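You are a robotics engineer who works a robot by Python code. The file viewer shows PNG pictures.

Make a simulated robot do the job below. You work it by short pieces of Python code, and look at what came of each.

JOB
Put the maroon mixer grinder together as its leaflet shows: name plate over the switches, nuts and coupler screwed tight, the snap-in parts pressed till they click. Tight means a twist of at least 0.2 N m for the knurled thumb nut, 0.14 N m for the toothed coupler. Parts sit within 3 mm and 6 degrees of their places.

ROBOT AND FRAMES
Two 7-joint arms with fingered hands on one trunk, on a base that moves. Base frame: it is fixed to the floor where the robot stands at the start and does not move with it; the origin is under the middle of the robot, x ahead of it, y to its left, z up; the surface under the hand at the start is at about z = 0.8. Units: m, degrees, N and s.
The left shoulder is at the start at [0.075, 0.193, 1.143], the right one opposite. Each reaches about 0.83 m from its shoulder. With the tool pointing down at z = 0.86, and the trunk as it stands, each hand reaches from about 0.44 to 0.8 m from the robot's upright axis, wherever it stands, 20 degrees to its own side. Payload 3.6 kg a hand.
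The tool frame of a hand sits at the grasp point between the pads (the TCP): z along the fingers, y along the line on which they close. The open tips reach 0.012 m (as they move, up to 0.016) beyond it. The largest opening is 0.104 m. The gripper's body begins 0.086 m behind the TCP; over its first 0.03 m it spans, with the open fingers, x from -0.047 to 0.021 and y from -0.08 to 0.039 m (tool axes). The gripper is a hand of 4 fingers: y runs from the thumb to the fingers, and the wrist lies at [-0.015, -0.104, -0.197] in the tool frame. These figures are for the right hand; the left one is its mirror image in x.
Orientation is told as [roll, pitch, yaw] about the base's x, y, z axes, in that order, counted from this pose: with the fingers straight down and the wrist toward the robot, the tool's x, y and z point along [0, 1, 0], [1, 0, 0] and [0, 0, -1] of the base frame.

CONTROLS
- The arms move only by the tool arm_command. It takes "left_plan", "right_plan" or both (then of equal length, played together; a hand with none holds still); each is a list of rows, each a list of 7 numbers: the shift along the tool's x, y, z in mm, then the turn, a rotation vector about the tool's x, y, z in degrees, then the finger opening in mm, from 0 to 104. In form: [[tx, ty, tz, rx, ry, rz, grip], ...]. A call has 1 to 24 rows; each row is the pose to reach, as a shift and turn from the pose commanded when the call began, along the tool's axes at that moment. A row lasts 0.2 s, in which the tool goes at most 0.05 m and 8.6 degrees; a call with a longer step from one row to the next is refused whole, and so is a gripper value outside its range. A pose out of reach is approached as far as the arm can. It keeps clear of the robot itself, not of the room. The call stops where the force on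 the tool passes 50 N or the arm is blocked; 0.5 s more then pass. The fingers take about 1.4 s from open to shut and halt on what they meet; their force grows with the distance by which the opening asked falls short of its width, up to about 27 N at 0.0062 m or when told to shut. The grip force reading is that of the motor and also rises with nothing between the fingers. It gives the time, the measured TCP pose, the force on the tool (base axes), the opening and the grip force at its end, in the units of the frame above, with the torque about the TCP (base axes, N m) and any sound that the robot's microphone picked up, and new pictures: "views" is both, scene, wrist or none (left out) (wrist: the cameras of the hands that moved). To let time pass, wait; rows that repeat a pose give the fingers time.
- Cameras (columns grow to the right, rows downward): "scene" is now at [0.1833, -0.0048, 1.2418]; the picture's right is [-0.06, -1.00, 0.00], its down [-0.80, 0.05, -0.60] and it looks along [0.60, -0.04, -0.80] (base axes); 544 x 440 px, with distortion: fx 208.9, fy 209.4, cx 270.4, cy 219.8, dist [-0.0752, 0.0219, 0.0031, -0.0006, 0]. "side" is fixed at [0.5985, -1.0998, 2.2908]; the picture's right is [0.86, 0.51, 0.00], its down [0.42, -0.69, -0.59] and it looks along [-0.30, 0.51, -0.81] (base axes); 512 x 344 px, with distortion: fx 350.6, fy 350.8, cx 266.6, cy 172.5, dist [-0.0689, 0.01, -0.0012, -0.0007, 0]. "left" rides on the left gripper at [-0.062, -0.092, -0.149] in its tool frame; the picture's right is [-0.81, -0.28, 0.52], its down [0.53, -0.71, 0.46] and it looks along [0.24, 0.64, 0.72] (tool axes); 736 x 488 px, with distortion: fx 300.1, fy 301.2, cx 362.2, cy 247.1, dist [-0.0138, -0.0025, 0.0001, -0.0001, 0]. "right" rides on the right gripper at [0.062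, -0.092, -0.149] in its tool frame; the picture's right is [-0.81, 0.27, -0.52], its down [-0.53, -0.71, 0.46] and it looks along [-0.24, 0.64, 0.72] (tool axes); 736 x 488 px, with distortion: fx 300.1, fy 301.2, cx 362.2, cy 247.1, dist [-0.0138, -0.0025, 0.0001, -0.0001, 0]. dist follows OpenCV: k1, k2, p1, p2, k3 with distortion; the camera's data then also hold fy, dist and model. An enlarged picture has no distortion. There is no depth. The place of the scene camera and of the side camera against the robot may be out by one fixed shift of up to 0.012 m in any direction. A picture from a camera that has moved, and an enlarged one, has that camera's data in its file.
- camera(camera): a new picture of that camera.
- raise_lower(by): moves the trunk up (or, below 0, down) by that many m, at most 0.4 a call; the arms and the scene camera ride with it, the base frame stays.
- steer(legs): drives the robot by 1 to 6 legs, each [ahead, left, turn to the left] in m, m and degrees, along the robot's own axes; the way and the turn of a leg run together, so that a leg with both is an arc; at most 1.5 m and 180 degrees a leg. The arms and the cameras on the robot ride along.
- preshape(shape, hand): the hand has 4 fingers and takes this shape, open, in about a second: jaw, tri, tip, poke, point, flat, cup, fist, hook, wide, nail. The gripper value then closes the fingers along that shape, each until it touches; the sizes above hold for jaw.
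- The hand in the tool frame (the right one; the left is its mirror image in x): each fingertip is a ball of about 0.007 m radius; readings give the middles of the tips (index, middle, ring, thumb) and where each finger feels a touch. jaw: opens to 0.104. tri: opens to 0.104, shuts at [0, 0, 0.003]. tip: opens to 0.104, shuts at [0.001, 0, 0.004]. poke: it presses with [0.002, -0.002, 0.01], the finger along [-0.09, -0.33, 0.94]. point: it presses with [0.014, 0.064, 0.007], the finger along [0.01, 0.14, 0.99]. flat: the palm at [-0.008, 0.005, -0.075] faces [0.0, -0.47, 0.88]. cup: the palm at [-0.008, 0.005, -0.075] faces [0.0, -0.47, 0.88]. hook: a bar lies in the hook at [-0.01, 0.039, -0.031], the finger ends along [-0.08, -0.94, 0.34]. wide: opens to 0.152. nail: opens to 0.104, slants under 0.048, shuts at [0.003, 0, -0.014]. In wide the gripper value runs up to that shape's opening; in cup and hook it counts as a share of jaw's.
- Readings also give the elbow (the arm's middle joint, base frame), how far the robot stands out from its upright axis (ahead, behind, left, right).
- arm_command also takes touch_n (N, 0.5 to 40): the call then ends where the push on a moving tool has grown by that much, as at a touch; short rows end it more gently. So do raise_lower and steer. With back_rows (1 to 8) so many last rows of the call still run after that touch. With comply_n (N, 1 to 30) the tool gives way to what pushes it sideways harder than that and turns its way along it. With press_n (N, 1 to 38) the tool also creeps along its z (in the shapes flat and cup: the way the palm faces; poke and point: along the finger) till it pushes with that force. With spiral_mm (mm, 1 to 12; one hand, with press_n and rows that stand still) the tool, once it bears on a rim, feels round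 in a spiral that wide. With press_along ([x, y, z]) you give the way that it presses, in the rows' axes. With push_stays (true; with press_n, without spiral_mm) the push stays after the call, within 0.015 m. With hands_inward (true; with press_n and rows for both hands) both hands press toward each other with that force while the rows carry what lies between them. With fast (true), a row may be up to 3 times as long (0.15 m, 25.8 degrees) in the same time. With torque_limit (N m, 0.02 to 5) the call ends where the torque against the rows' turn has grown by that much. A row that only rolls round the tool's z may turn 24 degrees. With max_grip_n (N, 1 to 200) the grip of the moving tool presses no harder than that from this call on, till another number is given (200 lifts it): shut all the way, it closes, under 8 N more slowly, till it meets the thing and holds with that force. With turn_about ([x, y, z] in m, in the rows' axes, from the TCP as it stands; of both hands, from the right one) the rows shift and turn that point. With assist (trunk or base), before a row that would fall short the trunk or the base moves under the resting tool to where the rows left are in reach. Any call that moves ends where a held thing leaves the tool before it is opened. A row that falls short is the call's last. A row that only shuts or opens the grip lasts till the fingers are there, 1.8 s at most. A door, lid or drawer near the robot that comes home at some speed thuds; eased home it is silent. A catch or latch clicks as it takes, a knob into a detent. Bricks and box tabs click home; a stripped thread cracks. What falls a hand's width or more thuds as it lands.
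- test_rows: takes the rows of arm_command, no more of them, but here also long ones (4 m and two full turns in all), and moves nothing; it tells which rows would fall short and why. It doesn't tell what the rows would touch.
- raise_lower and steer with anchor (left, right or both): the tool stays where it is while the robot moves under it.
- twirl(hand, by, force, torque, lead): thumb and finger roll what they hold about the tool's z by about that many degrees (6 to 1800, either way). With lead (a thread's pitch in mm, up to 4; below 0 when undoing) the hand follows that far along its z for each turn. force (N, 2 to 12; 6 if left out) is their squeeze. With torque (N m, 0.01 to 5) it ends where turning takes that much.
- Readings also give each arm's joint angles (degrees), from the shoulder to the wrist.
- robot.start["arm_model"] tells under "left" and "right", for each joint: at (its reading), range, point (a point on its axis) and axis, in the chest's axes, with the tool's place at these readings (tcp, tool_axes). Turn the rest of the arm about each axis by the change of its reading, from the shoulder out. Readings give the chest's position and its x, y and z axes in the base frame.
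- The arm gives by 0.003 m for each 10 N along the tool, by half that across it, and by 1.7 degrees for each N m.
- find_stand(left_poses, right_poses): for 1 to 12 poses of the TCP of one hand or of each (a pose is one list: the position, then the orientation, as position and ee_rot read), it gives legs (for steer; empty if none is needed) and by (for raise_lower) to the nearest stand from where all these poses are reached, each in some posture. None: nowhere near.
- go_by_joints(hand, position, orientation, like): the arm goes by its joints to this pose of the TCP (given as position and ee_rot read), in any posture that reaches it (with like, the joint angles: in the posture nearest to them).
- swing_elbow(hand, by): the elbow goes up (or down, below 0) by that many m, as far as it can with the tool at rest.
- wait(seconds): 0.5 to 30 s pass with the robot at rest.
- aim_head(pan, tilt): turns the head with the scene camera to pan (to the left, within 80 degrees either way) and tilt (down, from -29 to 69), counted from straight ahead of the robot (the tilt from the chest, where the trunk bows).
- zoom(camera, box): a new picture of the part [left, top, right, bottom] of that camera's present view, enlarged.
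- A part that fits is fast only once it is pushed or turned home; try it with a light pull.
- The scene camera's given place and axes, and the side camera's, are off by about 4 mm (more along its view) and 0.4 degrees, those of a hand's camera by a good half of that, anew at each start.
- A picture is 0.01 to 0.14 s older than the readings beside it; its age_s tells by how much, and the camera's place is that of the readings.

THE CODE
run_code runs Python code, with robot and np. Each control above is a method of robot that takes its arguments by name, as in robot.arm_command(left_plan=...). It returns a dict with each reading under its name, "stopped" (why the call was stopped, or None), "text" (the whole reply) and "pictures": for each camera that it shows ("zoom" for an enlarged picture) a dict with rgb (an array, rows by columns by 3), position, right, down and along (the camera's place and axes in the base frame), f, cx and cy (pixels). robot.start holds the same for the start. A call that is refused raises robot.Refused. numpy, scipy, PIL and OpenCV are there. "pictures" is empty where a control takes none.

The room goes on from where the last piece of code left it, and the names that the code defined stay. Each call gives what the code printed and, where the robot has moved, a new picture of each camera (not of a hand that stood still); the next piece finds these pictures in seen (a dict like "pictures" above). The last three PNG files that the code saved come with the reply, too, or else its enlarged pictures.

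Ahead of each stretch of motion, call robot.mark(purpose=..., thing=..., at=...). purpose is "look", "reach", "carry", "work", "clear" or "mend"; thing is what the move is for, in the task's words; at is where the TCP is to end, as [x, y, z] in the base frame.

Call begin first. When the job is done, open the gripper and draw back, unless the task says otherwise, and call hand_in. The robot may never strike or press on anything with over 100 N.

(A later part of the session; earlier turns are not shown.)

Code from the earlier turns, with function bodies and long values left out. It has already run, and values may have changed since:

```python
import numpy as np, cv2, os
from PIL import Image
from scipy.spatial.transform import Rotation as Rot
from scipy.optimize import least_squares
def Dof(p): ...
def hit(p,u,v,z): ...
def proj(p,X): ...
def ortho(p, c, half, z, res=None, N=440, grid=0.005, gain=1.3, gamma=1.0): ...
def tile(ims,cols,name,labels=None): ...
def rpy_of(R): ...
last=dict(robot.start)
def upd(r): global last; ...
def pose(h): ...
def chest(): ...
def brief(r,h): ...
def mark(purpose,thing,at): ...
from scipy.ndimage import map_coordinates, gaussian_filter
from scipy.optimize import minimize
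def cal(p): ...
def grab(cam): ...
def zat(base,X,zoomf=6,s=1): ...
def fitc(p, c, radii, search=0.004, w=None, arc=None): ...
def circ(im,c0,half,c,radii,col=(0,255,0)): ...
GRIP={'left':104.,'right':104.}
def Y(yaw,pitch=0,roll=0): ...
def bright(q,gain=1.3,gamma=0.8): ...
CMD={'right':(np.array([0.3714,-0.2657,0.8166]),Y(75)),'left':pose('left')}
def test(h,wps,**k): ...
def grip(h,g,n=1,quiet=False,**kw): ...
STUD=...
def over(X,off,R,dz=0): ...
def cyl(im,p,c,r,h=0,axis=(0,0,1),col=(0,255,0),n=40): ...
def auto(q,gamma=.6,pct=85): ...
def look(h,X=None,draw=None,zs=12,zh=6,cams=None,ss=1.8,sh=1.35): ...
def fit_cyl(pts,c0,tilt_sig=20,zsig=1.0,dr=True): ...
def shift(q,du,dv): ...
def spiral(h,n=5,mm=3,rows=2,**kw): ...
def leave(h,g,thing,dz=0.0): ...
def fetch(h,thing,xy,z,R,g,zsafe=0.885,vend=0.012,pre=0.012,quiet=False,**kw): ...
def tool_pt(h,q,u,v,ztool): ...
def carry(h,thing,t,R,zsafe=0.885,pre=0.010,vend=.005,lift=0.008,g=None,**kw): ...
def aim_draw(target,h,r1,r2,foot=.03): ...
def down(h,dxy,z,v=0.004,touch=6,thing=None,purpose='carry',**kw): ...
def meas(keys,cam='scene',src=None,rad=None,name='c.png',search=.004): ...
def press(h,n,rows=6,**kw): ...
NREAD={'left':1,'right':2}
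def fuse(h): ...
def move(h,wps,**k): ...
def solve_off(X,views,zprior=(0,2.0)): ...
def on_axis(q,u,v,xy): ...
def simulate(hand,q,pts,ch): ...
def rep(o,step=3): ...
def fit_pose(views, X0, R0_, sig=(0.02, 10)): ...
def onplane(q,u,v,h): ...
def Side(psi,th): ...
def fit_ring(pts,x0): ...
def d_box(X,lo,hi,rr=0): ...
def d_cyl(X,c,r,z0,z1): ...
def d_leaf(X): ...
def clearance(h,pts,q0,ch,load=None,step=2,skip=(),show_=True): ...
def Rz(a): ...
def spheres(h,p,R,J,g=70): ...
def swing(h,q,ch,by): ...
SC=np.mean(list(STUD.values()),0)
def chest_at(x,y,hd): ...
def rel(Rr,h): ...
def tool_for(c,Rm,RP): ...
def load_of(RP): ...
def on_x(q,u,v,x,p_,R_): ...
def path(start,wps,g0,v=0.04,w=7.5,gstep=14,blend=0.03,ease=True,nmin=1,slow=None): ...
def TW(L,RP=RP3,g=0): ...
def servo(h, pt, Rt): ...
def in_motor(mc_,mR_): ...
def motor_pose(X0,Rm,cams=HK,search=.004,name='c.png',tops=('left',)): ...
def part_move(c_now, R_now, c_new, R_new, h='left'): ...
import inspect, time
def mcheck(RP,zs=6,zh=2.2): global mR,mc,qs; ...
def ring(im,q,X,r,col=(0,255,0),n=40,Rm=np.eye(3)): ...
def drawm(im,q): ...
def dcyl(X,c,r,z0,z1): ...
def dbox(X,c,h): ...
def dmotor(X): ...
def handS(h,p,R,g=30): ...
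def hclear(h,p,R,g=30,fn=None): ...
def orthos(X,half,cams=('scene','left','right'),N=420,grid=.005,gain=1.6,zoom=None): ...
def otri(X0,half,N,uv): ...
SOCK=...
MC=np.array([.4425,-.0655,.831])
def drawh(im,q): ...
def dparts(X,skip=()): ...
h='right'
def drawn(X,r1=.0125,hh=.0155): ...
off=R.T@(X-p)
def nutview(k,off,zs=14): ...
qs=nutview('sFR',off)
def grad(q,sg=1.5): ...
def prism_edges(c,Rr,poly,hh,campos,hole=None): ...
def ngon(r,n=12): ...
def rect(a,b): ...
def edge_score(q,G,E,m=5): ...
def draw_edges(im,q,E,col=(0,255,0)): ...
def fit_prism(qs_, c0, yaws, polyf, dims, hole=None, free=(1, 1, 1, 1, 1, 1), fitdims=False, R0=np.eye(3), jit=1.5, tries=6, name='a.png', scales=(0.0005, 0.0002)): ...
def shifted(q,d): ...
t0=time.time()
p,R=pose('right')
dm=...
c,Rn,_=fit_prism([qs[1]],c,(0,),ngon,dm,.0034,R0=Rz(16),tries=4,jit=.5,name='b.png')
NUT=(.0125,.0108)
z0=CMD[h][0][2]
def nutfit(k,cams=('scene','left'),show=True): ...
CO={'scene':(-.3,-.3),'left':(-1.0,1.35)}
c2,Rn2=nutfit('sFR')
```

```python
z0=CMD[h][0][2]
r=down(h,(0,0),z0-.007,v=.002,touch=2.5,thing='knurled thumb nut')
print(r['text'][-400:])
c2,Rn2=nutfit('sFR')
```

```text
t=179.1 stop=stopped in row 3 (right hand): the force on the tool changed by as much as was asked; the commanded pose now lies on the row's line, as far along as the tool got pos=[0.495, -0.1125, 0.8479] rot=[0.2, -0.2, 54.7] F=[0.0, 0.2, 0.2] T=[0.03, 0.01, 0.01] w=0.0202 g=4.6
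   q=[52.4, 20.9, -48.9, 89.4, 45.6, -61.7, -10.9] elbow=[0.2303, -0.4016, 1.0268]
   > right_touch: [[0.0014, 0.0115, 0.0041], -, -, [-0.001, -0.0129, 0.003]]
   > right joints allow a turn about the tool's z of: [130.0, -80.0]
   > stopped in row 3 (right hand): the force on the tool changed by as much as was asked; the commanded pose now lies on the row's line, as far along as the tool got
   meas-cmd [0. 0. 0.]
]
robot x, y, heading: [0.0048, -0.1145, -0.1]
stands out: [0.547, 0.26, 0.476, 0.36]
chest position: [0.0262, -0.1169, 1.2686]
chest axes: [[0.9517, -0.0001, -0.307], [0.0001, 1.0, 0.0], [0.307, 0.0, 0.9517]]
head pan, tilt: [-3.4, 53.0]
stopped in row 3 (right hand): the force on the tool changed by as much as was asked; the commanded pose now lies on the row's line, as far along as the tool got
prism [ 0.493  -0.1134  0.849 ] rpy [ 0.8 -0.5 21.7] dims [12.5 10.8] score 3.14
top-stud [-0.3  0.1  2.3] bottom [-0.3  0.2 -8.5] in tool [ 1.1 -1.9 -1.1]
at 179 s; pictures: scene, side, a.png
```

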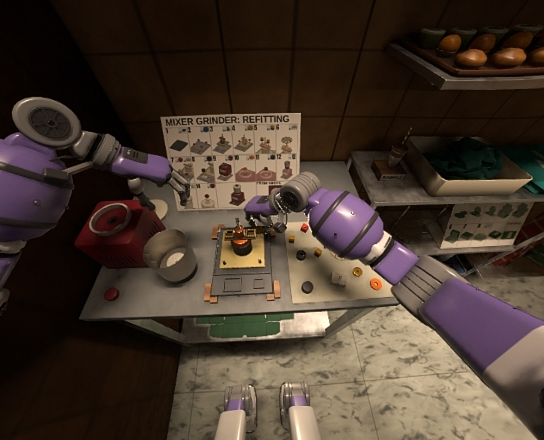

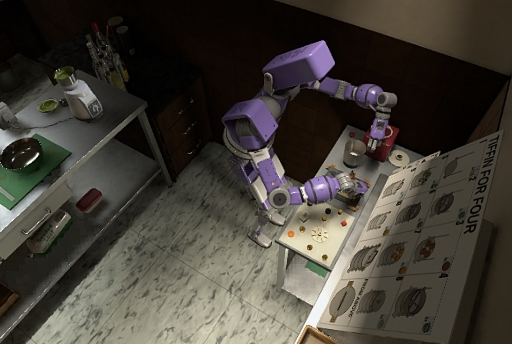

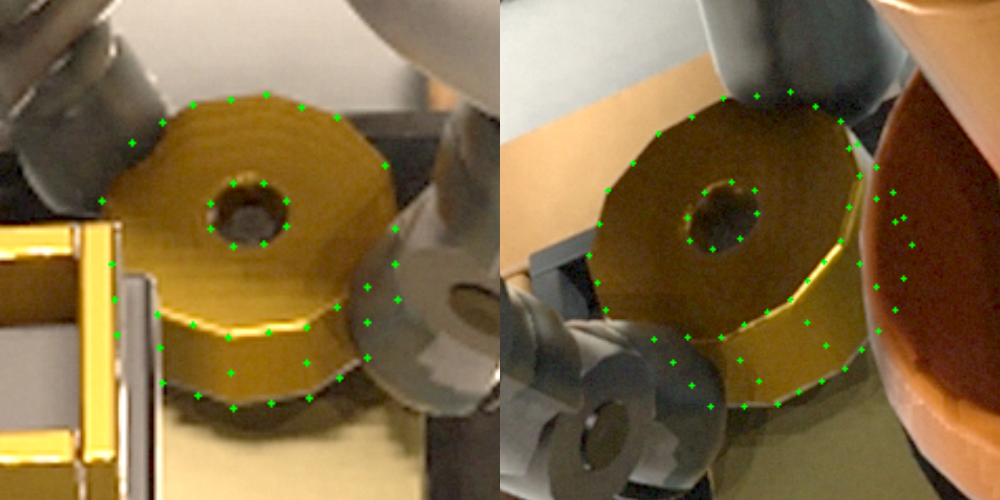

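```python
mark('work','knurled thumb nut',pose(h)[0]-[0,0,.002])
r=upd(robot.twirl(hand='right',by=360,force=6,torque=0.25,lead=2.0)); brief(r,h); print(r['text'][-600:]); print(r['right_fingertips'])
CMD[h]=pose(h); NREAD[h]=1; GRIP[h]=r['right_width']*1000
c2,Rn2=nutfit('sFR')
```

```text
t=199.6 stop=None pos=[0.4949, -0.113, 0.8462] rot=[0.2, -0.1, 54.7] F=[0.2, -0.1, 0.0] T=[0.03, -0.01, 0.01] w=0.026 g=0.1
   q=[52.4, 20.7, -48.9, 89.0, 45.6, -61.4, -11.1] elbow=[0.2281, -0.3967, 1.0272]
   > fingers rolled: 363.0
   > strokes: 10
dth: 0.026
right_grip_force: 0.1
right_shape: tip
right_fingertips: [[0.0067, 0.0197, 0.004], [-0.0075, -0.0028, -0.0482], [-0.025, -0.0066, -0.0571], [-0.0058, -0.0212, 0.0027]]
right_joint angles: [52.4, 20.7, -48.9, 89.0, 45.6, -61.4, -11.1]
right_elbow: [0.2281, -0.3967, 1.0272]
trunk travel left (down, up): [-0.486, 0.05]
robot x, y, heading: [0.0048, -0.1145, -0.1]
stands out: [0.548, 0.26, 0.476, 0.359]
chest position: [0.0263, -0.1169, 1.2686]
chest axes: [[0.9517, -0.0001, -0.307], [0.0001, 1.0, 0.0], [0.307, 0.0, 0.9517]]
head pan, tilt: [-3.4, 53.0]
fingers rolled: 363.0
strokes: 10
[[0.0067, 0.0197, 0.004], [-0.0075, -0.0028, -0.0482], [-0.025, -0.0066, -0.0571], [-0.0058, -0.0212, 0.0027]]
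prism [ 0.4933 -0.1136  0.8474] rpy [ 0.9  1.7 21.3] dims [12.5 10.8] score 3.24
top-stud [-0.  -0.1  0.7] bottom [ -0.4  -0.  -10.1] in tool [ 1.  -1.4 -1.2]
at 200 s; pictures: scene, right, side, a.png
```

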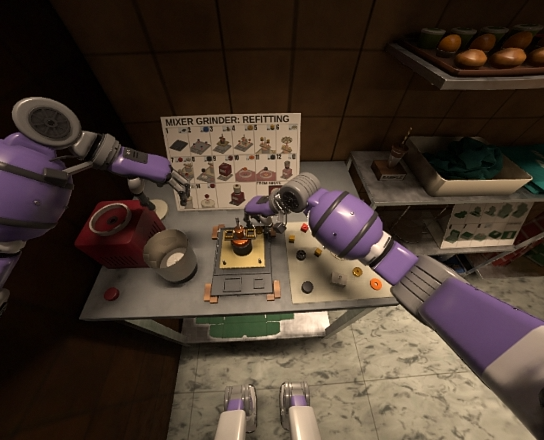

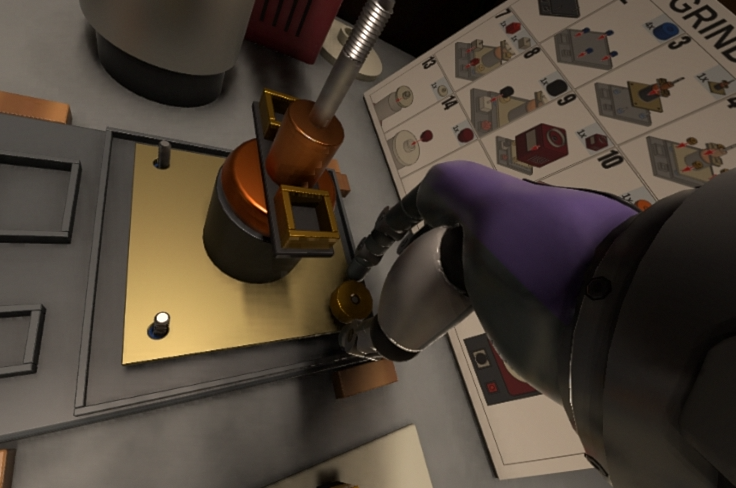

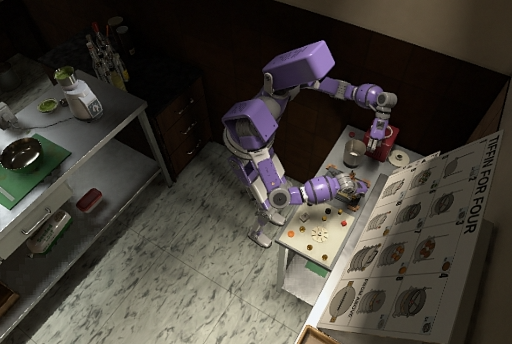

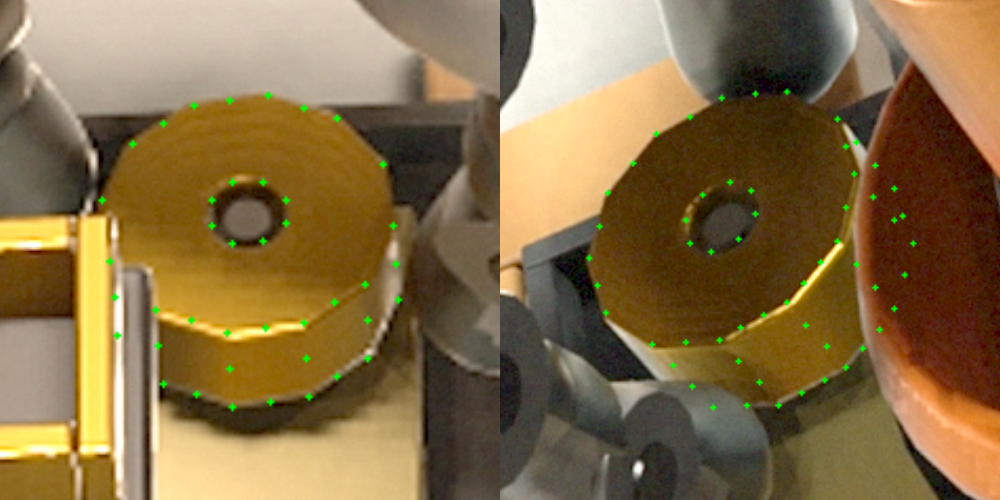

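```python
def twirl(by,thing,force=6,torque=.27,lead=1.5,h='right'):
    mark('work',thing,pose(h)[0]-[0,0,(lead or 0)*by/360/1000])
    kw=dict(lead=lead) if lead else {}
    r=upd(robot.twirl(hand=h,by=by,force=force,torque=torque,**kw)); brief(r,h); t=r['text']; print(t[t.find('head pan'):]); print(r[h+'_fingertips'])
    CMD[h]=pose(h); NREAD[h]=1; GRIP[h]=r[h+'_width']*1000
    return r
r=twirl(1300,'knurled thumb nut')
c2,Rn2=nutfit('sFR')
```

```text
t=263.9 stop=the grip shut on nothing pos=[0.4877, -0.1181, 0.8629] rot=[0.3, 1.4, -34.2] F=[-0.4, -0.4, 0.3] T=[0.0, -0.04, 0.01] w=0.0003 g=8.8
   q=[40.5, -6.1, -38.5, 89.8, -24.8, -99.0, 66.6] elbow=[0.1845, -0.2585, 0.9853]
   > fingers rolled: 949.0
   > strokes: 25
   > stopped: the grip shut on nothing
head pan, tilt: [-3.4, 53.0]
fingers rolled: 949.0
strokes: 25
stopped: the grip shut on nothing
[[0.0024, 0.0031, 0.0038], [-0.0081, -0.0018, -0.0598], [-0.0253, -0.0043, -0.0661], [-0.0014, -0.0055, 0.0033]]
prism [ 0.486  -0.1211  0.8618] rpy [ 3.5  7.6 29.6] dims [12.5 10.8] score 2.4
top-stud [-7.3 -7.6 15.1] bottom [-8.9 -7.7  4.4] in tool [-3.5  0.3  1.1]
at 264 s; pictures: scene, right, side, a.png
```

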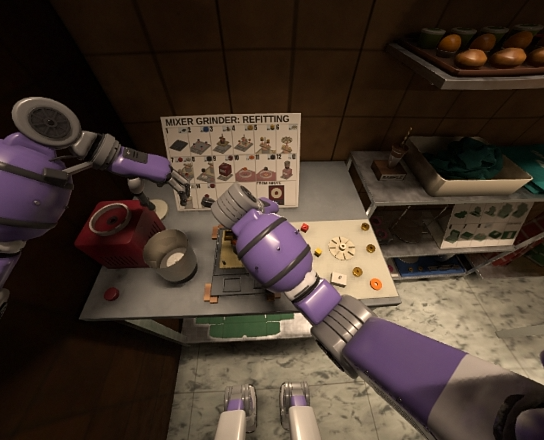

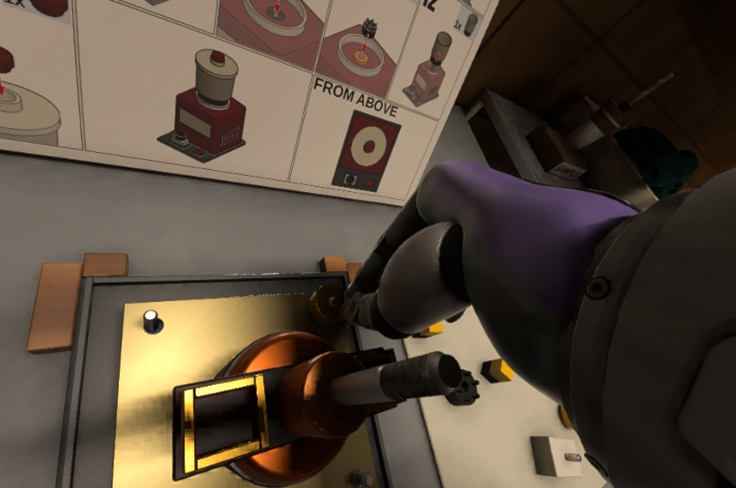

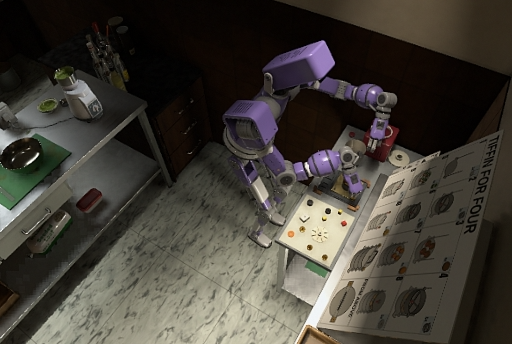

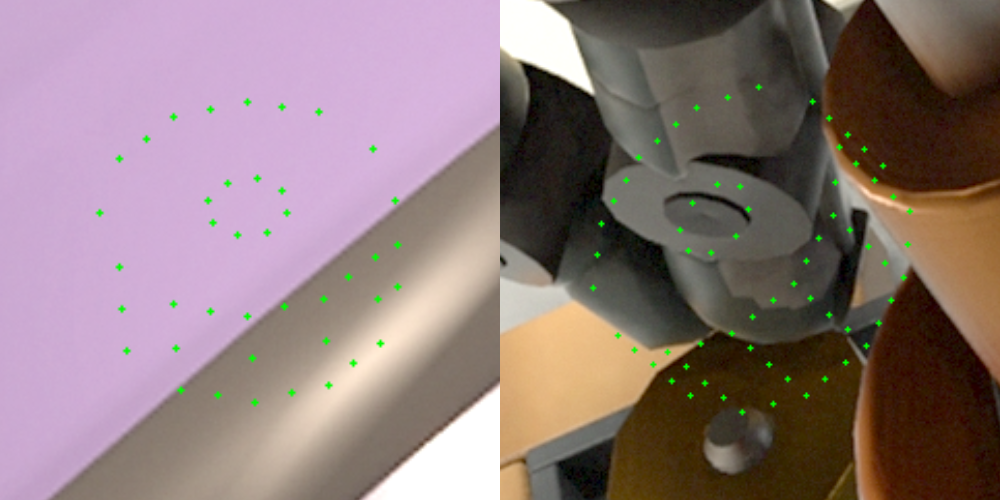

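```python
print(r['text'])
p,R=pose(h); print(sorted([(round((dmotor(X)-r_)*1000),n) for n,X,r_ in handS(h,p,R,0)])[:6])
def drawS(im,q):
    for k,S in STUD.items(): cyl(im,q,S,.002,col=(255,0,0),n=12)
    cyl(im,q,MC+[0,0,.141],.003,col=(255,0,0),n=12)
qs=look(h,np.array([.46,-.085,.9]),drawS,zs=6,zh=2.5,cams=('side','right','left'),sh=1.35)
```

```text
time_s: 263.9
left_position: [0.4633, 0.0919, 1.0098]
left_ee_rot: [0.4, 0.3, -75.5]
left_wrist_force: [0.3, -0.3, 0.3]
left_mean force: [-0.31, 0.03, -0.07]
left_ft_torque: [0.0, 0.01, 0.0]
left_width: 0.054
left_grip_force: 0.0
left_shape: tri
left_fingertips: [[-0.0085, 0.0341, 0.0042], [0.0077, 0.0344, 0.0042], [0.0251, -0.0073, -0.0555], [0.0009, -0.0354, 0.0027]]
left_joint angles: [53.5, 43.2, -19.6, 101.1, 81.9, -92.3, -43.3]
left_elbow: [0.2061, 0.2849, 1.0853]
right_position: [0.4877, -0.1181, 0.8629]
right_ee_rot: [0.3, 1.4, -34.2]
right_wrist_force: [-0.4, -0.4, 0.3]
right_mean force: [0.03, 0.12, -0.17]
right_ft_torque: [0.0, -0.04, 0.01]
right_width: 0.0003
right_grip_force: 8.8
right_shape: tip
right_fingertips: [[0.0024, 0.0031, 0.0038], [-0.0081, -0.0018, -0.0598], [-0.0253, -0.0043, -0.0661], [-0.0014, -0.0055, 0.0033]]
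right_joint angles: [40.5, -6.1, -38.5, 89.8, -24.8, -99.0, 66.6]
right_elbow: [0.1845, -0.2585, 0.9853]
trunk travel left (down, up): [-0.486, 0.05]
robot x, y, heading: [0.0048, -0.1145, -0.1]
stands out: [0.529, 0.26, 0.476, 0.26]
chest position: [0.0263, -0.1169, 1.2685]
chest axes: [[0.9516, -0.0001, -0.3073], [0.0001, 1.0, 0.0], [0.3073, 0.0, 0.9516]]
head pan, tilt: [-3.4, 53.0]
fingers rolled: 949.0
strokes: 25
stopped: the grip shut on nothing
[(-6, 'thenar'), (10, 'thenar'), (12, 'flange'), (14, 'tk'), (19, 'palm'), (27, 'ringt')]
at 264 s; pictures: a.png, b.png, c.png
```

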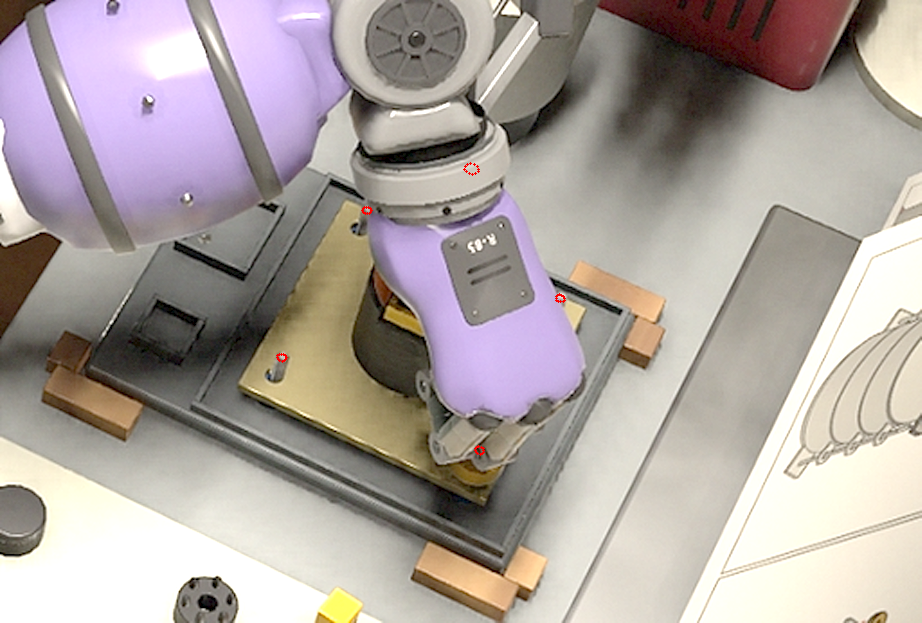

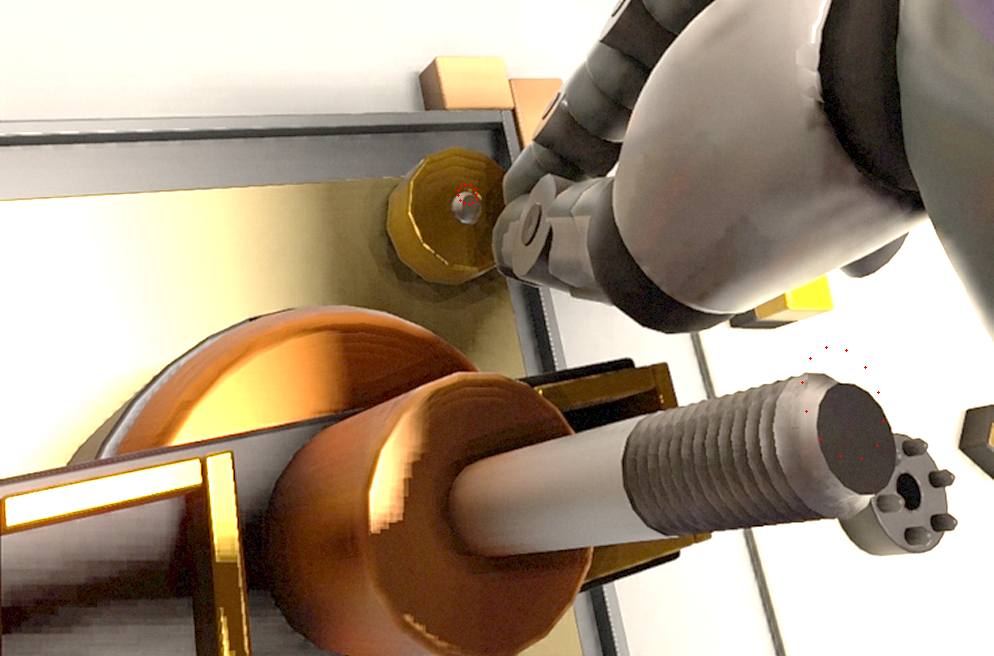

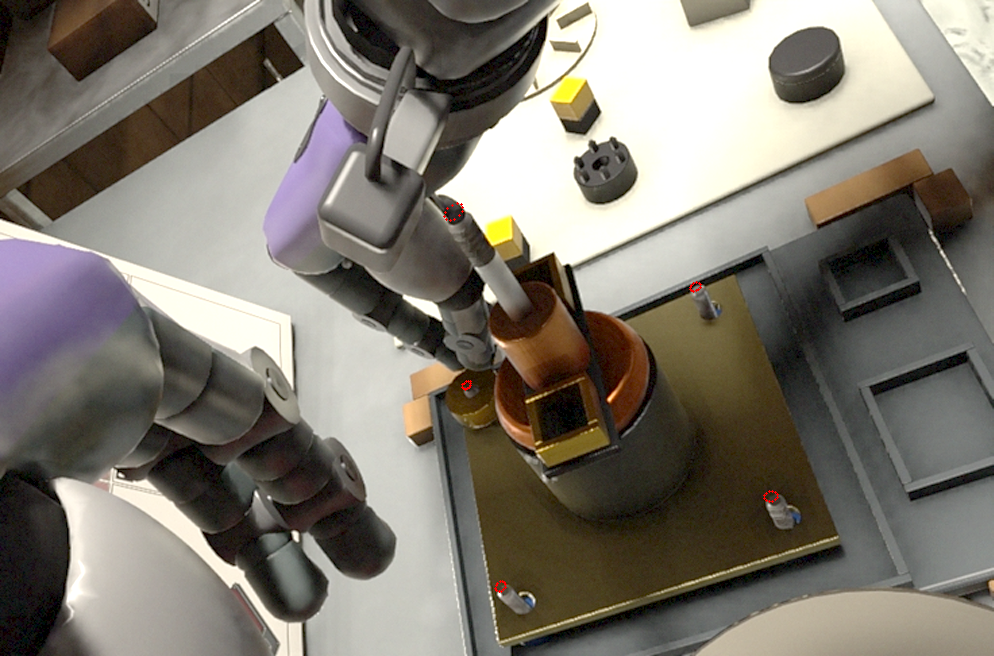

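```python
g=STUD['sFR']-[0,0,.004]; qq=[cal(zat(grab('right'),g,8))]
c2,Rn2,_=fit_prism(qq,g,(0,15),ngon,NUT,.0034,free=(1,1,0,0,0,1),tries=3,name='b.png')
ph=Rot.from_matrix(Rn2).as_euler('xyz',degrees=True)[2]; flats=(ph+15)%30; print('flats at',flats)
a0=flats+30*np.round((72-flats)/30); print(a0)
p,R=pose(h); S=STUD['sFR']; t=np.array([S[0]+.0005,S[1]+.0003,.8435])
W=[(p+[.008,-.006,.008],Y(-22),6),(np.array([S[0]+.006,S[1]-.006,.872]),Y(30),24),(t+[0,0,.018],Y(a0),33),(t,Y(a0),33)]
pts=path((p,R),W,0,v=.03,w=8,slow=[.5,1,1,.25])
print([int(hclear(h,pp,RR,gg)[0]*1000) for pp,RR,gg in pts])
o=simulate(h,np.array(last['right_joint angles']),pts,chest()); print(np.round(o[-1][0]),min(x[2] for x in o))
```

```text
prism [ 0.4916 -0.1152  0.8427] rpy [ 0.   0.  17.8] dims [12.5 10.8] score 1.38
flats at 2.758381829487014
62.758381829487014
[-3, 0, 2, 4, 8, 11, 15, 19, 23, 26, 28, 31, 32, 28, 28, 27, 26]
[ 52.  19. -46.  86.  51. -64. -24.] 17.613183063073762
at 264 s; pictures: b.png
```

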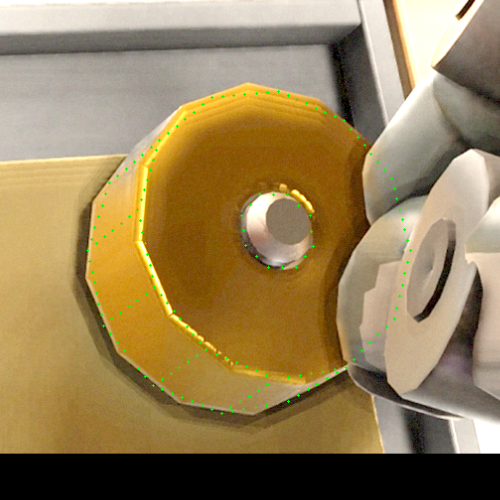

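```python
t=np.array([S[0]+.0003,S[1]+.0002,.8448]); GRIP[h]=0
W=[(p+[.008,-.006,.008],Y(-22),6),(np.array([S[0]+.006,S[1]-.006,.872]),Y(30),24),(t+[0,0,.018],Y(a0),33),(t,Y(a0),33)]
mark('mend','knurled thumb nut',t)
r=move(h,W,v=.03,w=8,slow=[.5,1,1,.25])
c2,Rn2=nutfit('sFR')
```

```text
t=267.6 stop=None pos=[0.4942, -0.1128, 0.8427] rot=[-0.1, -0.1, 62.8] F=[0.2, 0.2, -0.3] T=[-0.04, 0.0, 0.05] w=0.033 g=0.0
   q=[55.5, 21.8, -52.1, 86.0, 53.9, -60.0, -20.4] elbow=[0.2393, -0.406, 1.0363]
   > right joints allow a turn about the tool's z of: [140.0, -80.0]
   meas-cmd [ 0.6  0.5 -2.1]
prism [ 0.4936 -0.1132  0.8443] rpy [ 1.8 -1.6 14.5] dims [12.5 10.8] score 3.1
top-stud [ 0.3  0.3 -2.4] bottom [  0.5   0.8 -13.2] in tool [ 0.3 -0.6 -1.6]
at 268 s; pictures: scene, right, side, a.png
```

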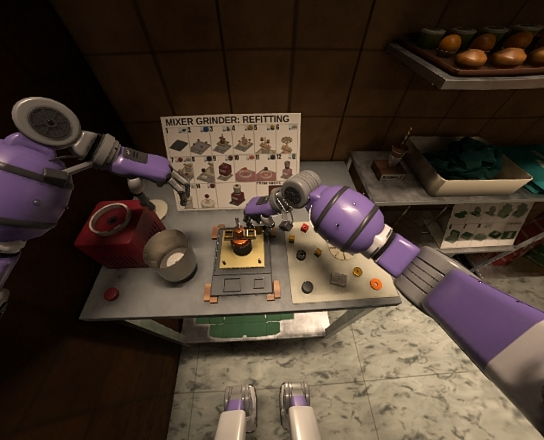

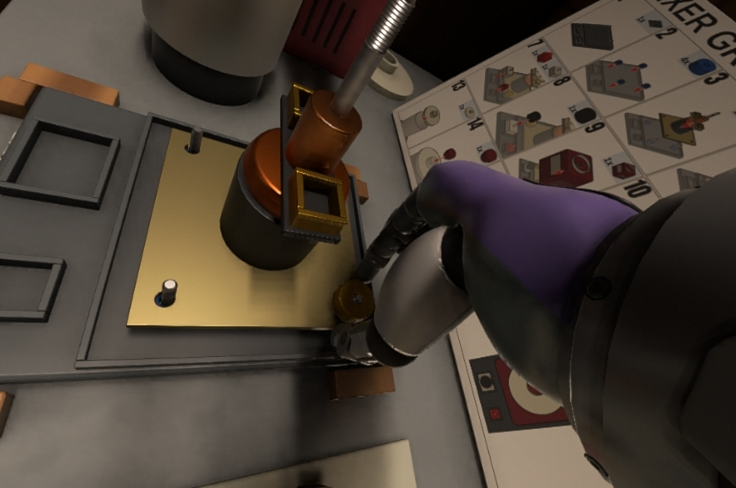

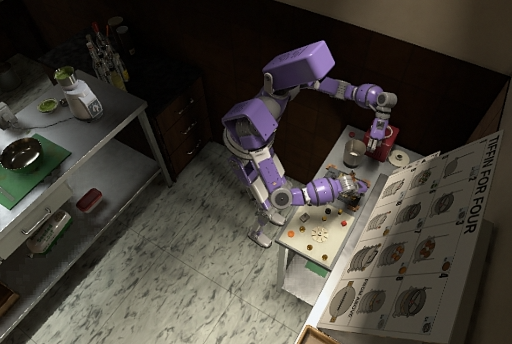

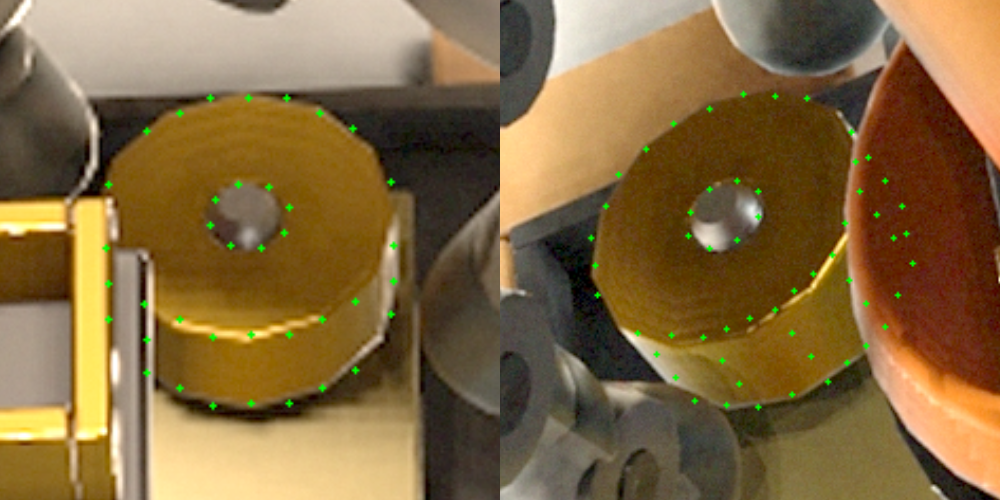

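```python
def tighten(thing,deg=32,lim=.26,step=2.0,h='right',n=200):
    mark('work',thing,pose(h)[0])
    r0=grip(h,0,n=2,quiet=True,max_grip_n=n); T0=np.array(r0[h+'_ft_torque']); a=rpy_of(pose(h)[1])[2]
    print('gripped w',r0[h+'_width'],'g',r0[h+'_grip_force'],'F',r0[h+'_wrist_force'],'T',T0,r0.get(h+'_touch'))
    rows=[[0,0,0,0,0,step*(i+1),0] for i in range(min(24,int(deg/step)))]
    r=upd(robot.arm_command(**{h+'_plan':rows},torque_limit=lim)); brief(r,h); CMD[h]=pose(h); NREAD[h]=1
    print('turned',round(a-rpy_of(pose(h)[1])[2],1),'Tz',r[h+'_ft_torque'][2],r[h+'_fingertips'],'sound' in r['text'] and r['text'][r['text'].find('sound'):][:80])
    return r
r=tighten('knurled thumb nut')
c3,Rn3=nutfit('sFR')
qs=look(h,STUD['sFR'],None,zh=6,cams=('right',))
```

```text
gripped w 0.0212 g 21.3 F [2.0, 1.1, -0.5] T [ 0.03 -0.02  0.01] [[0.0008, 0.0137, 0.003], None, None, [0.0012, -0.0125, 0.0017]]
t=273.3 stop=None pos=[0.4974, -0.117, 0.8441] rot=[-0.3, 0.0, 30.9] F=[6.0, -7.2, 0.2] T=[0.0, -0.05, 0.17] w=0.018 g=27.0
   q=[47.6, 18.5, -48.4, 95.1, 22.6, -66.2, 18.9] elbow=[0.2105, -0.389, 1.009]
   > right_touch: [[0.0014, 0.0112, 0.003], -, -, [0.0008, -0.0098, 0.0009]]
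   > right joints allow a turn about the tool's z of: [110.0, -110.0]
turned 31.8 Tz 0.17 [[-0.0004, 0.0149, 0.0033], [-0.0083, -0.0019, -0.0586], [-0.025, -0.0047, -0.0657], [-0.0017, -0.0144, 0.0009]] False
prism [ 0.4976 -0.1159  0.8403] rpy [-4.6 -5.4  4.5] dims [12.5 10.8] score 2.52
top-stud [ 4.3 -2.4 -6.4] bottom [  5.4  -3.1 -17.1] in tool [0.9 0.8 3.8]
at 273 s; pictures: scene, right, side, a.png
```

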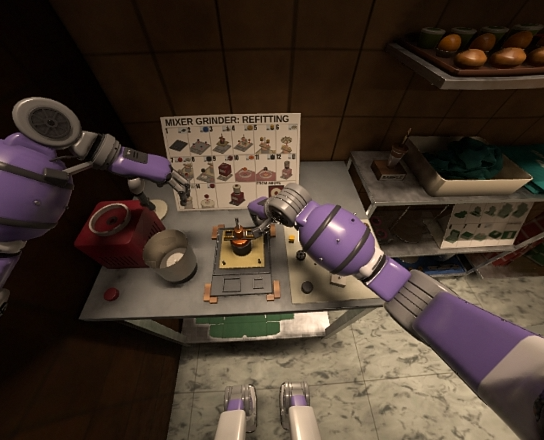

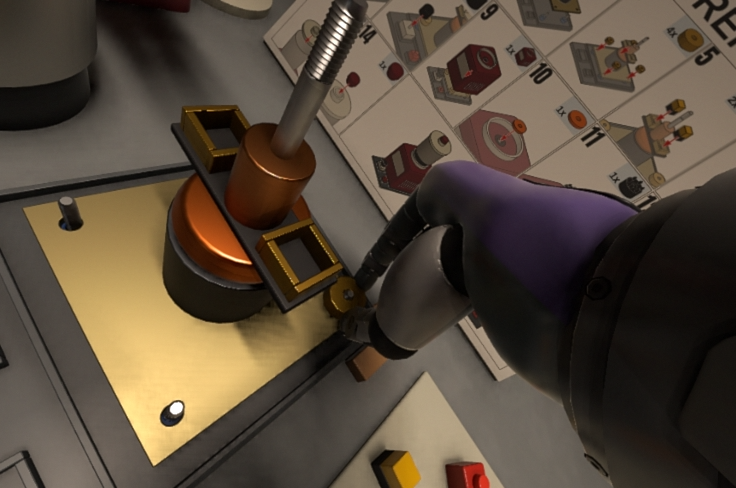

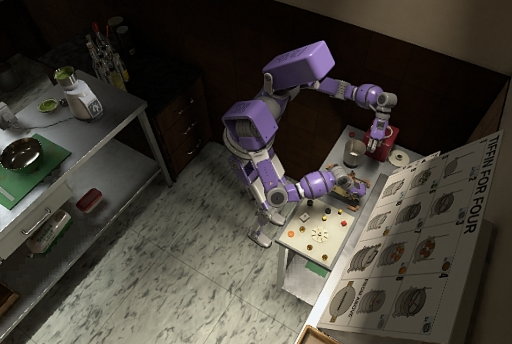

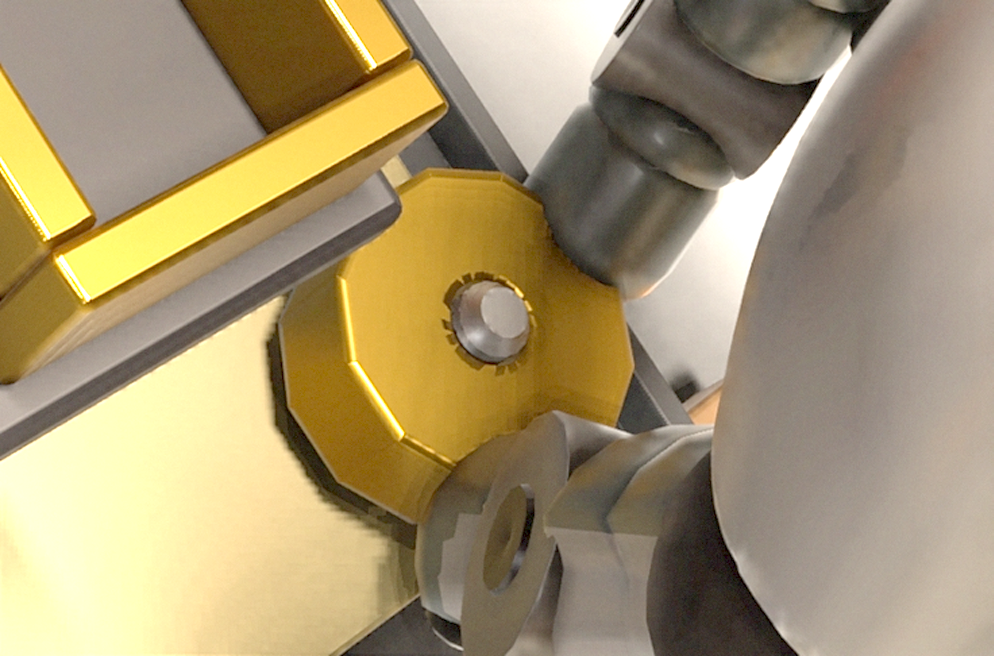

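```python
q=qs[0]
vs=[(428,169),(500,172),(622,290),(633,368),(403,437),(352,362),(343,277)]
ctr=hit(q,490,320,.8443); print(ctr)
for u,v in vs:
    X=hit(q,u,v,.8443); d=X-ctr; print(round(np.hypot(d[0],d[1])*1000,1),round(np.degrees(np.arctan2(d[1],d[0]))%30,1))
def drawS(im,q):
    for k,S in STUD.items(): cyl(im,q,S,.002,col=(255,0,0),n=12)
qs=look(h,np.array([.46,-.085,.85]),drawS,zs=7,zh=3.5,cams=('scene','left'),sh=1.35)
```

```text
[ 0.495  -0.1126  0.8443]
12.6 16.9
12.6 17.1
12.8 13.3
12.8 14.4
12.6 16.6
12.6 16.8
12.4 16.7
at 273 s; pictures: a.png, b.png
```

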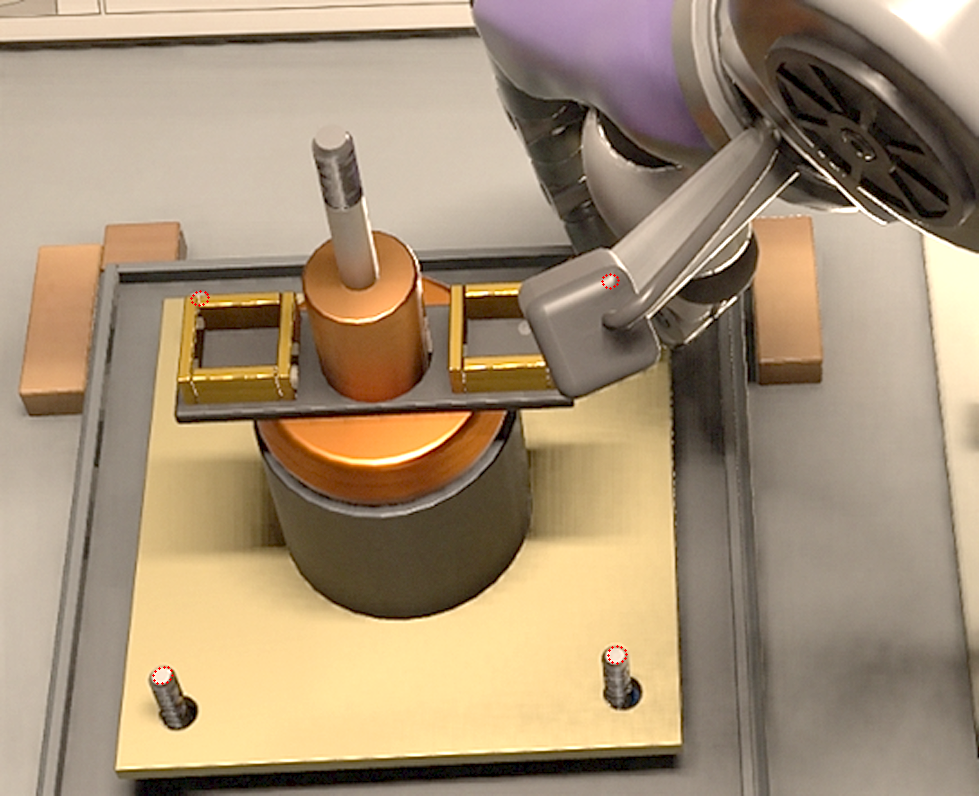

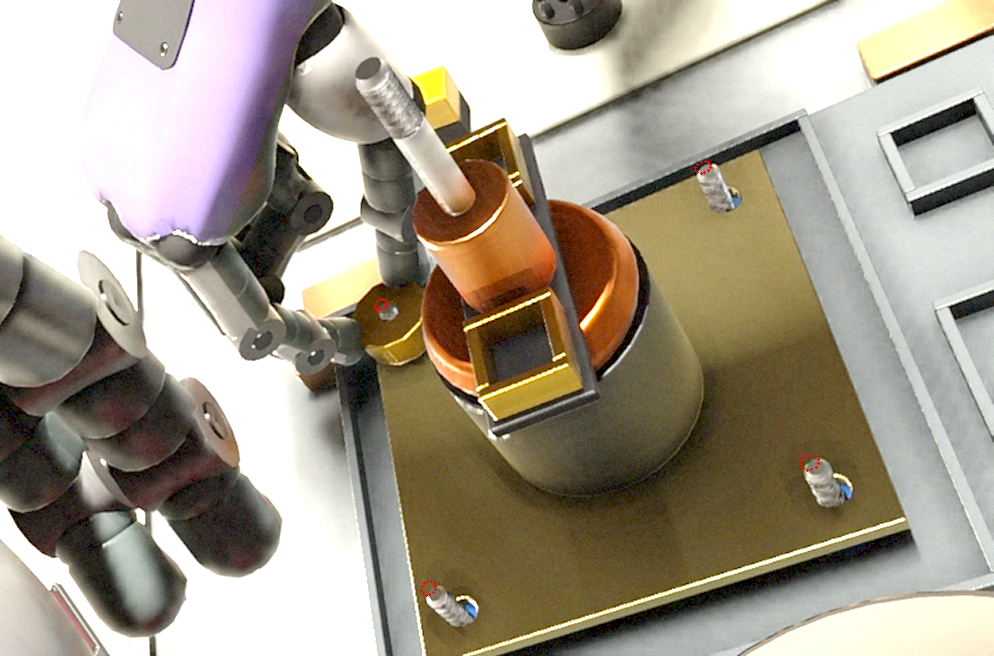

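```python
print(r['text'][r['text'].find('right_position'):])
mark('work','knurled thumb nut',[S[0],S[1],.8435])
r=grip(h,31,quiet=True); brief(r,h); print(r['right_fingertips'])
CMD[h]=pose(h); NREAD[h]=1
def nut_in_tool(k,ztop=.8443,R0=None,name='b.png'):
    p,R=pose('right'); g=np.array([*STUD[k][:2],ztop]); q=cal(zat(grab('right'),g,7))
    c2,Rn2,_=fit_prism([q],g,(0,10,20),ngon,(.0127,.0108),.0034,free=(1,1,1,0,0,1),tries=2,jit=1,name=name)
    o=R.T@(c2-p); ph=Rot.from_matrix(Rn2).as_euler('xyz',degrees=True)[2]%30
    print('in tool',np.round(o*1000,1),'vertex phase',round(ph,1)); return o,ph
o,ph=nut_in_tool('sFR')
```

```text
right_position: [0.4974, -0.117, 0.8441]
right_ee_rot: [-0.3, 0.0, 30.9]
right_wrist_force: [6.0, -7.2, 0.2]
right_ft_torque: [0.0, -0.05, 0.17]
right_width: 0.018
right_grip_force: 27.0
right_shape: tip
right_fingertips: [[-0.0004, 0.0149, 0.0033], [-0.0083, -0.0019, -0.0586], [-0.025, -0.0047, -0.0657], [-0.0017, -0.0144, 0.0009]]
right_touch: [[0.0014, 0.0112, 0.003], -, -, [0.0008, -0.0098, 0.0009]]
right_joint angles: [47.6, 18.5, -48.4, 95.1, 22.6, -66.2, 18.9]
right_elbow: [0.2105, -0.389, 1.009]
right joints allow a turn about the tool's z of: [110.0, -110.0]
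trunk travel left (down, up): [-0.486, 0.05]
robot x, y, heading: [0.0048, -0.1146, -0.1]
stands out: [0.546, 0.26, 0.475, 0.345]
chest position: [0.0271, -0.1156, 1.2674]
chest axes: [[0.9517, 0.0, -0.307], [0.0002, 1.0, 0.0006], [0.307, -0.0007, 0.9517]]
head pan, tilt: [-3.4, 53.0]
t=275.3 stop=None pos=[0.4962, -0.1172, 0.8448] rot=[-0.3, 0.1, 30.9] F=[-0.2, -0.9, 0.5] T=[0.05, 0.02, -0.01] w=0.0329 g=0.1
   q=[47.7, 18.5, -48.5, 95.1, 22.7, -66.2, 18.9] elbow=[0.2098, -0.3867, 1.009]
   > right joints allow a turn about the tool's z of: [110.0, -110.0]
[[-0.0003, 0.023, 0.0039], [-0.0086, -0.0038, -0.0472], [-0.0251, -0.0074, -0.0554], [0.0015, -0.0254, 0.0032]]
prism [ 0.4899 -0.1122  0.8446] rpy [ 0.   0.  22.4] dims [12.7 10.8] score 1.8
in tool [ 7.5 -2.9  0.2] vertex phase 22.4
at 275 s; pictures: scene, right, side, b.png
```

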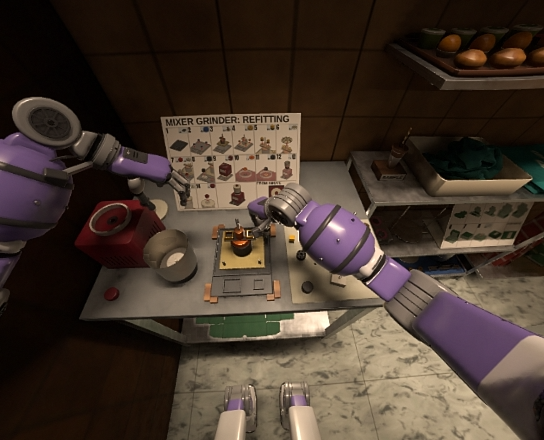

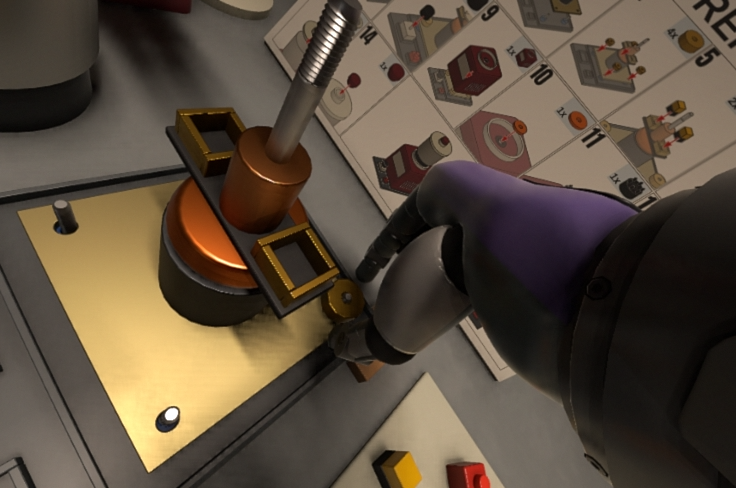

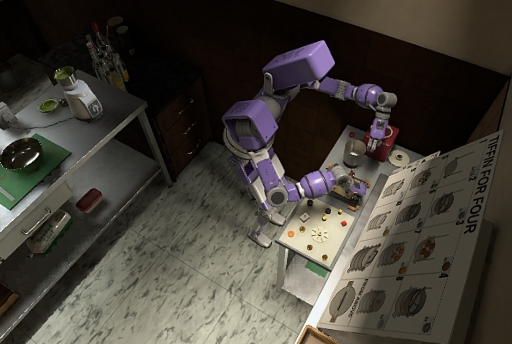

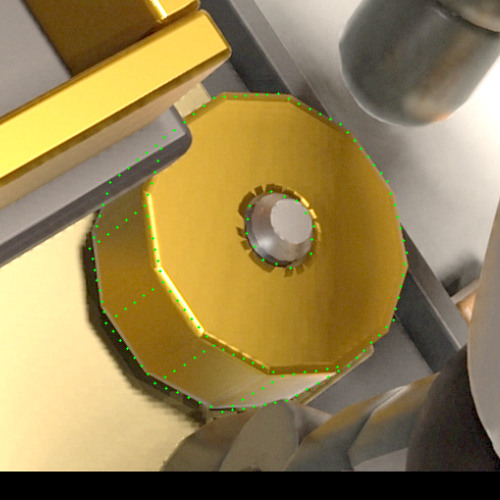

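```python
def studs(keys=None,cams=('scene','left','right'),name='c.png'):
    ims=[]; out={}
    for c in cams:
        b=grab(c)
        for k in (keys or STUD):
            g=STUD[k]; q=zat(b,g)
            if q is None: continue
            q=cal(q); X=fitc(q,g,[.002],.004); ims.append(circ(ortho(q,g,.01,g[2],N=160,grid=0,gain=1.5),g,.01,X,[.002])); out[c,k]=np.round((X-g)[:2]*1000,1)
        print(c,{k[1]:tuple(v) for k,v in out.items() if k[0]==c})
    if name: tile(ims,4,name)
    return out
np.set_printoptions(legacy='1.25')
o_=studs()
q=cal(zat(grab('right'),STUD['sFR'],7)); im=auto(q); Image.fromarray(im).save('a.png')
```

```text
scene {'sFL': (-3.7, -2.1), 'sFR': (1.2, -1.9), 'sNL': (-2.6, 0.1), 'sNR': (-2.7, 0.4)}
left {'sFL': (-3.5, 2.4), 'sFR': (-3.2, 1.8), 'sNL': (-3.1, 1.7), 'sNR': (-2.9, 1.7)}
right {'sFL': (2.6, 3.8), 'sFR': (-3.5, 1.3), 'sNL': (-3.7, 1.7), 'sNR': (-3.7, 1.1)}
at 275 s; pictures: c.png, a.png
```

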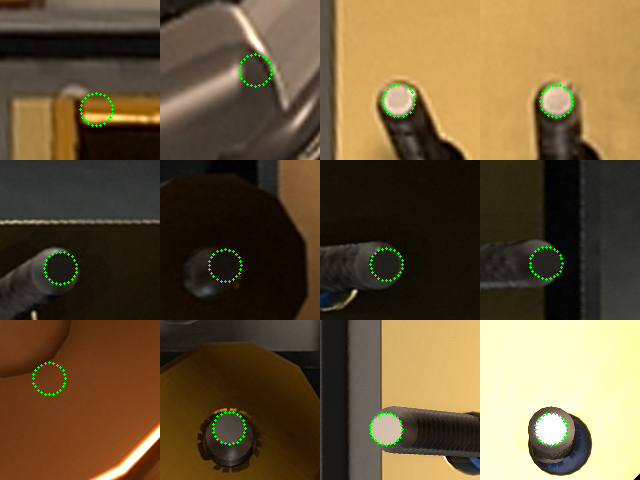

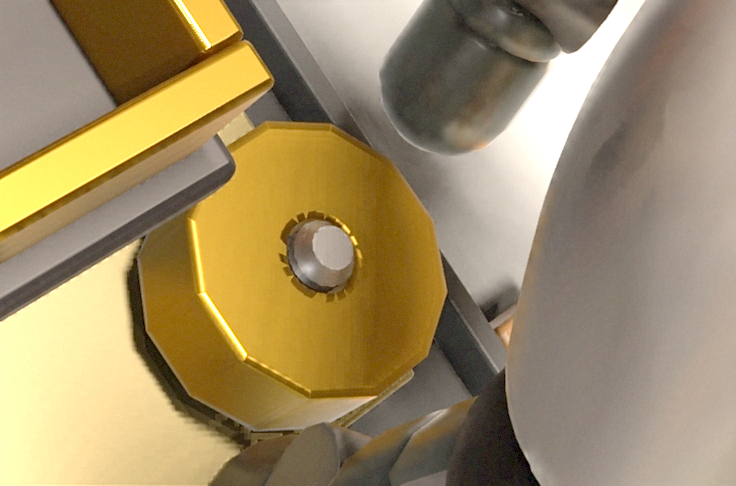

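```python
def phase(q,vs,z=.8443):
    X=np.array([hit(q,u,v,z)[:2] for u,v in vs])
    s=least_squares(lambda x:np.hypot(X[:,0]-x[0],X[:,1]-x[1])-x[2],[*X.mean(0),.0126],x_scale=.001); d=X-s.x[:2]
    a=np.arctan2(d[:,1],d[:,0])*12; ph=np.degrees(np.angle(np.exp(1j*a).mean()))/12%30
    print('centre',np.round(s.x[:2],4),'r',round(s.x[2]*1000,2),'phase',round(ph,1)); return s.x,ph
x_,ph=phase(q,[(263,124),(330,127),(393,169),(436,231),(446,294),(428,355),(375,393),(308,392),(246,358),(202,294),(192,222)])
p,R=pose(h); print(np.round(R.T@(np.array([*x_[:2],.8443])-p)*1000,1))
def shift_base(d):
    global MC,SC
    d=np.array([d[0],d[1],0])/1000
    for k in STUD: STUD[k]=STUD[k]+d
    for k in SOCK: SOCK[k]=SOCK[k]+d
    MC=MC+d; SC=np.array(SC)+d[:len(SC)]
shift_base((-2.5,.4)); print(STUD,SC)
```

```text
centre [ 0.4901 -0.1123] r 12.56 phase 16.2
[ 7.3 -2.7  0.5]
{'sFL': array([ 0.4905, -0.0152,  0.8467]), 'sFR': array([ 0.4908, -0.1131,  0.8467]), 'sNL': array([ 0.3921, -0.0151,  0.8467]), 'sNR': array([ 0.3923, -0.1131,  0.8467])} [ 0.4414 -0.0641  0.8467]
at 275 s; pictures: none, as the robot has not moved
```

```python
p,R=pose(h); c,Rc=CMD[h]
t=np.array([x_[0],x_[1],.8440])
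mark('work','knurled thumb nut',t)
r=move(h,[(p+(t-p)*.8,Y(36),31),(t,Y(57),31)],v=.006,w=7,blend=.001)
def nutcentre(z=.8443,k='sFR'):
    p,R=pose('right'); g=np.array([*STUD[k][:2],z]); q=cal(zat(grab('right'),g,7)); X=fitc(q,g,[.0123],.004)
    im=auto(q); cyl(im,q,X,.0123); cyl(im,q,X+[0,0,.0024],.002,n=12); Image.fromarray(im).save('a.png')
    o=R.T@(X-p); print('nut in tool',np.round(o*1000,1)); return o
o=nutcentre()
```

```text
t=276.9 stop=None pos=[0.4874, -0.1071, 0.8435] rot=[0.3, -0.4, 56.9] F=[0.1, 0.2, -0.2] T=[0.0, 0.0, 0.0] w=0.0342 g=0.1
   q=[53.8, 22.3, -52.6, 89.5, 48.1, -59.2, -11.1] elbow=[0.2338, -0.4038, 1.0302]
   > right joints allow a turn about the tool's z of: [130.0, -90.0]
   meas-cmd [-2.7  5.2 -0.5]
nut in tool [-5.2 -1.9 -0.8]
at 277 s; pictures: scene, right, side, a.png
```

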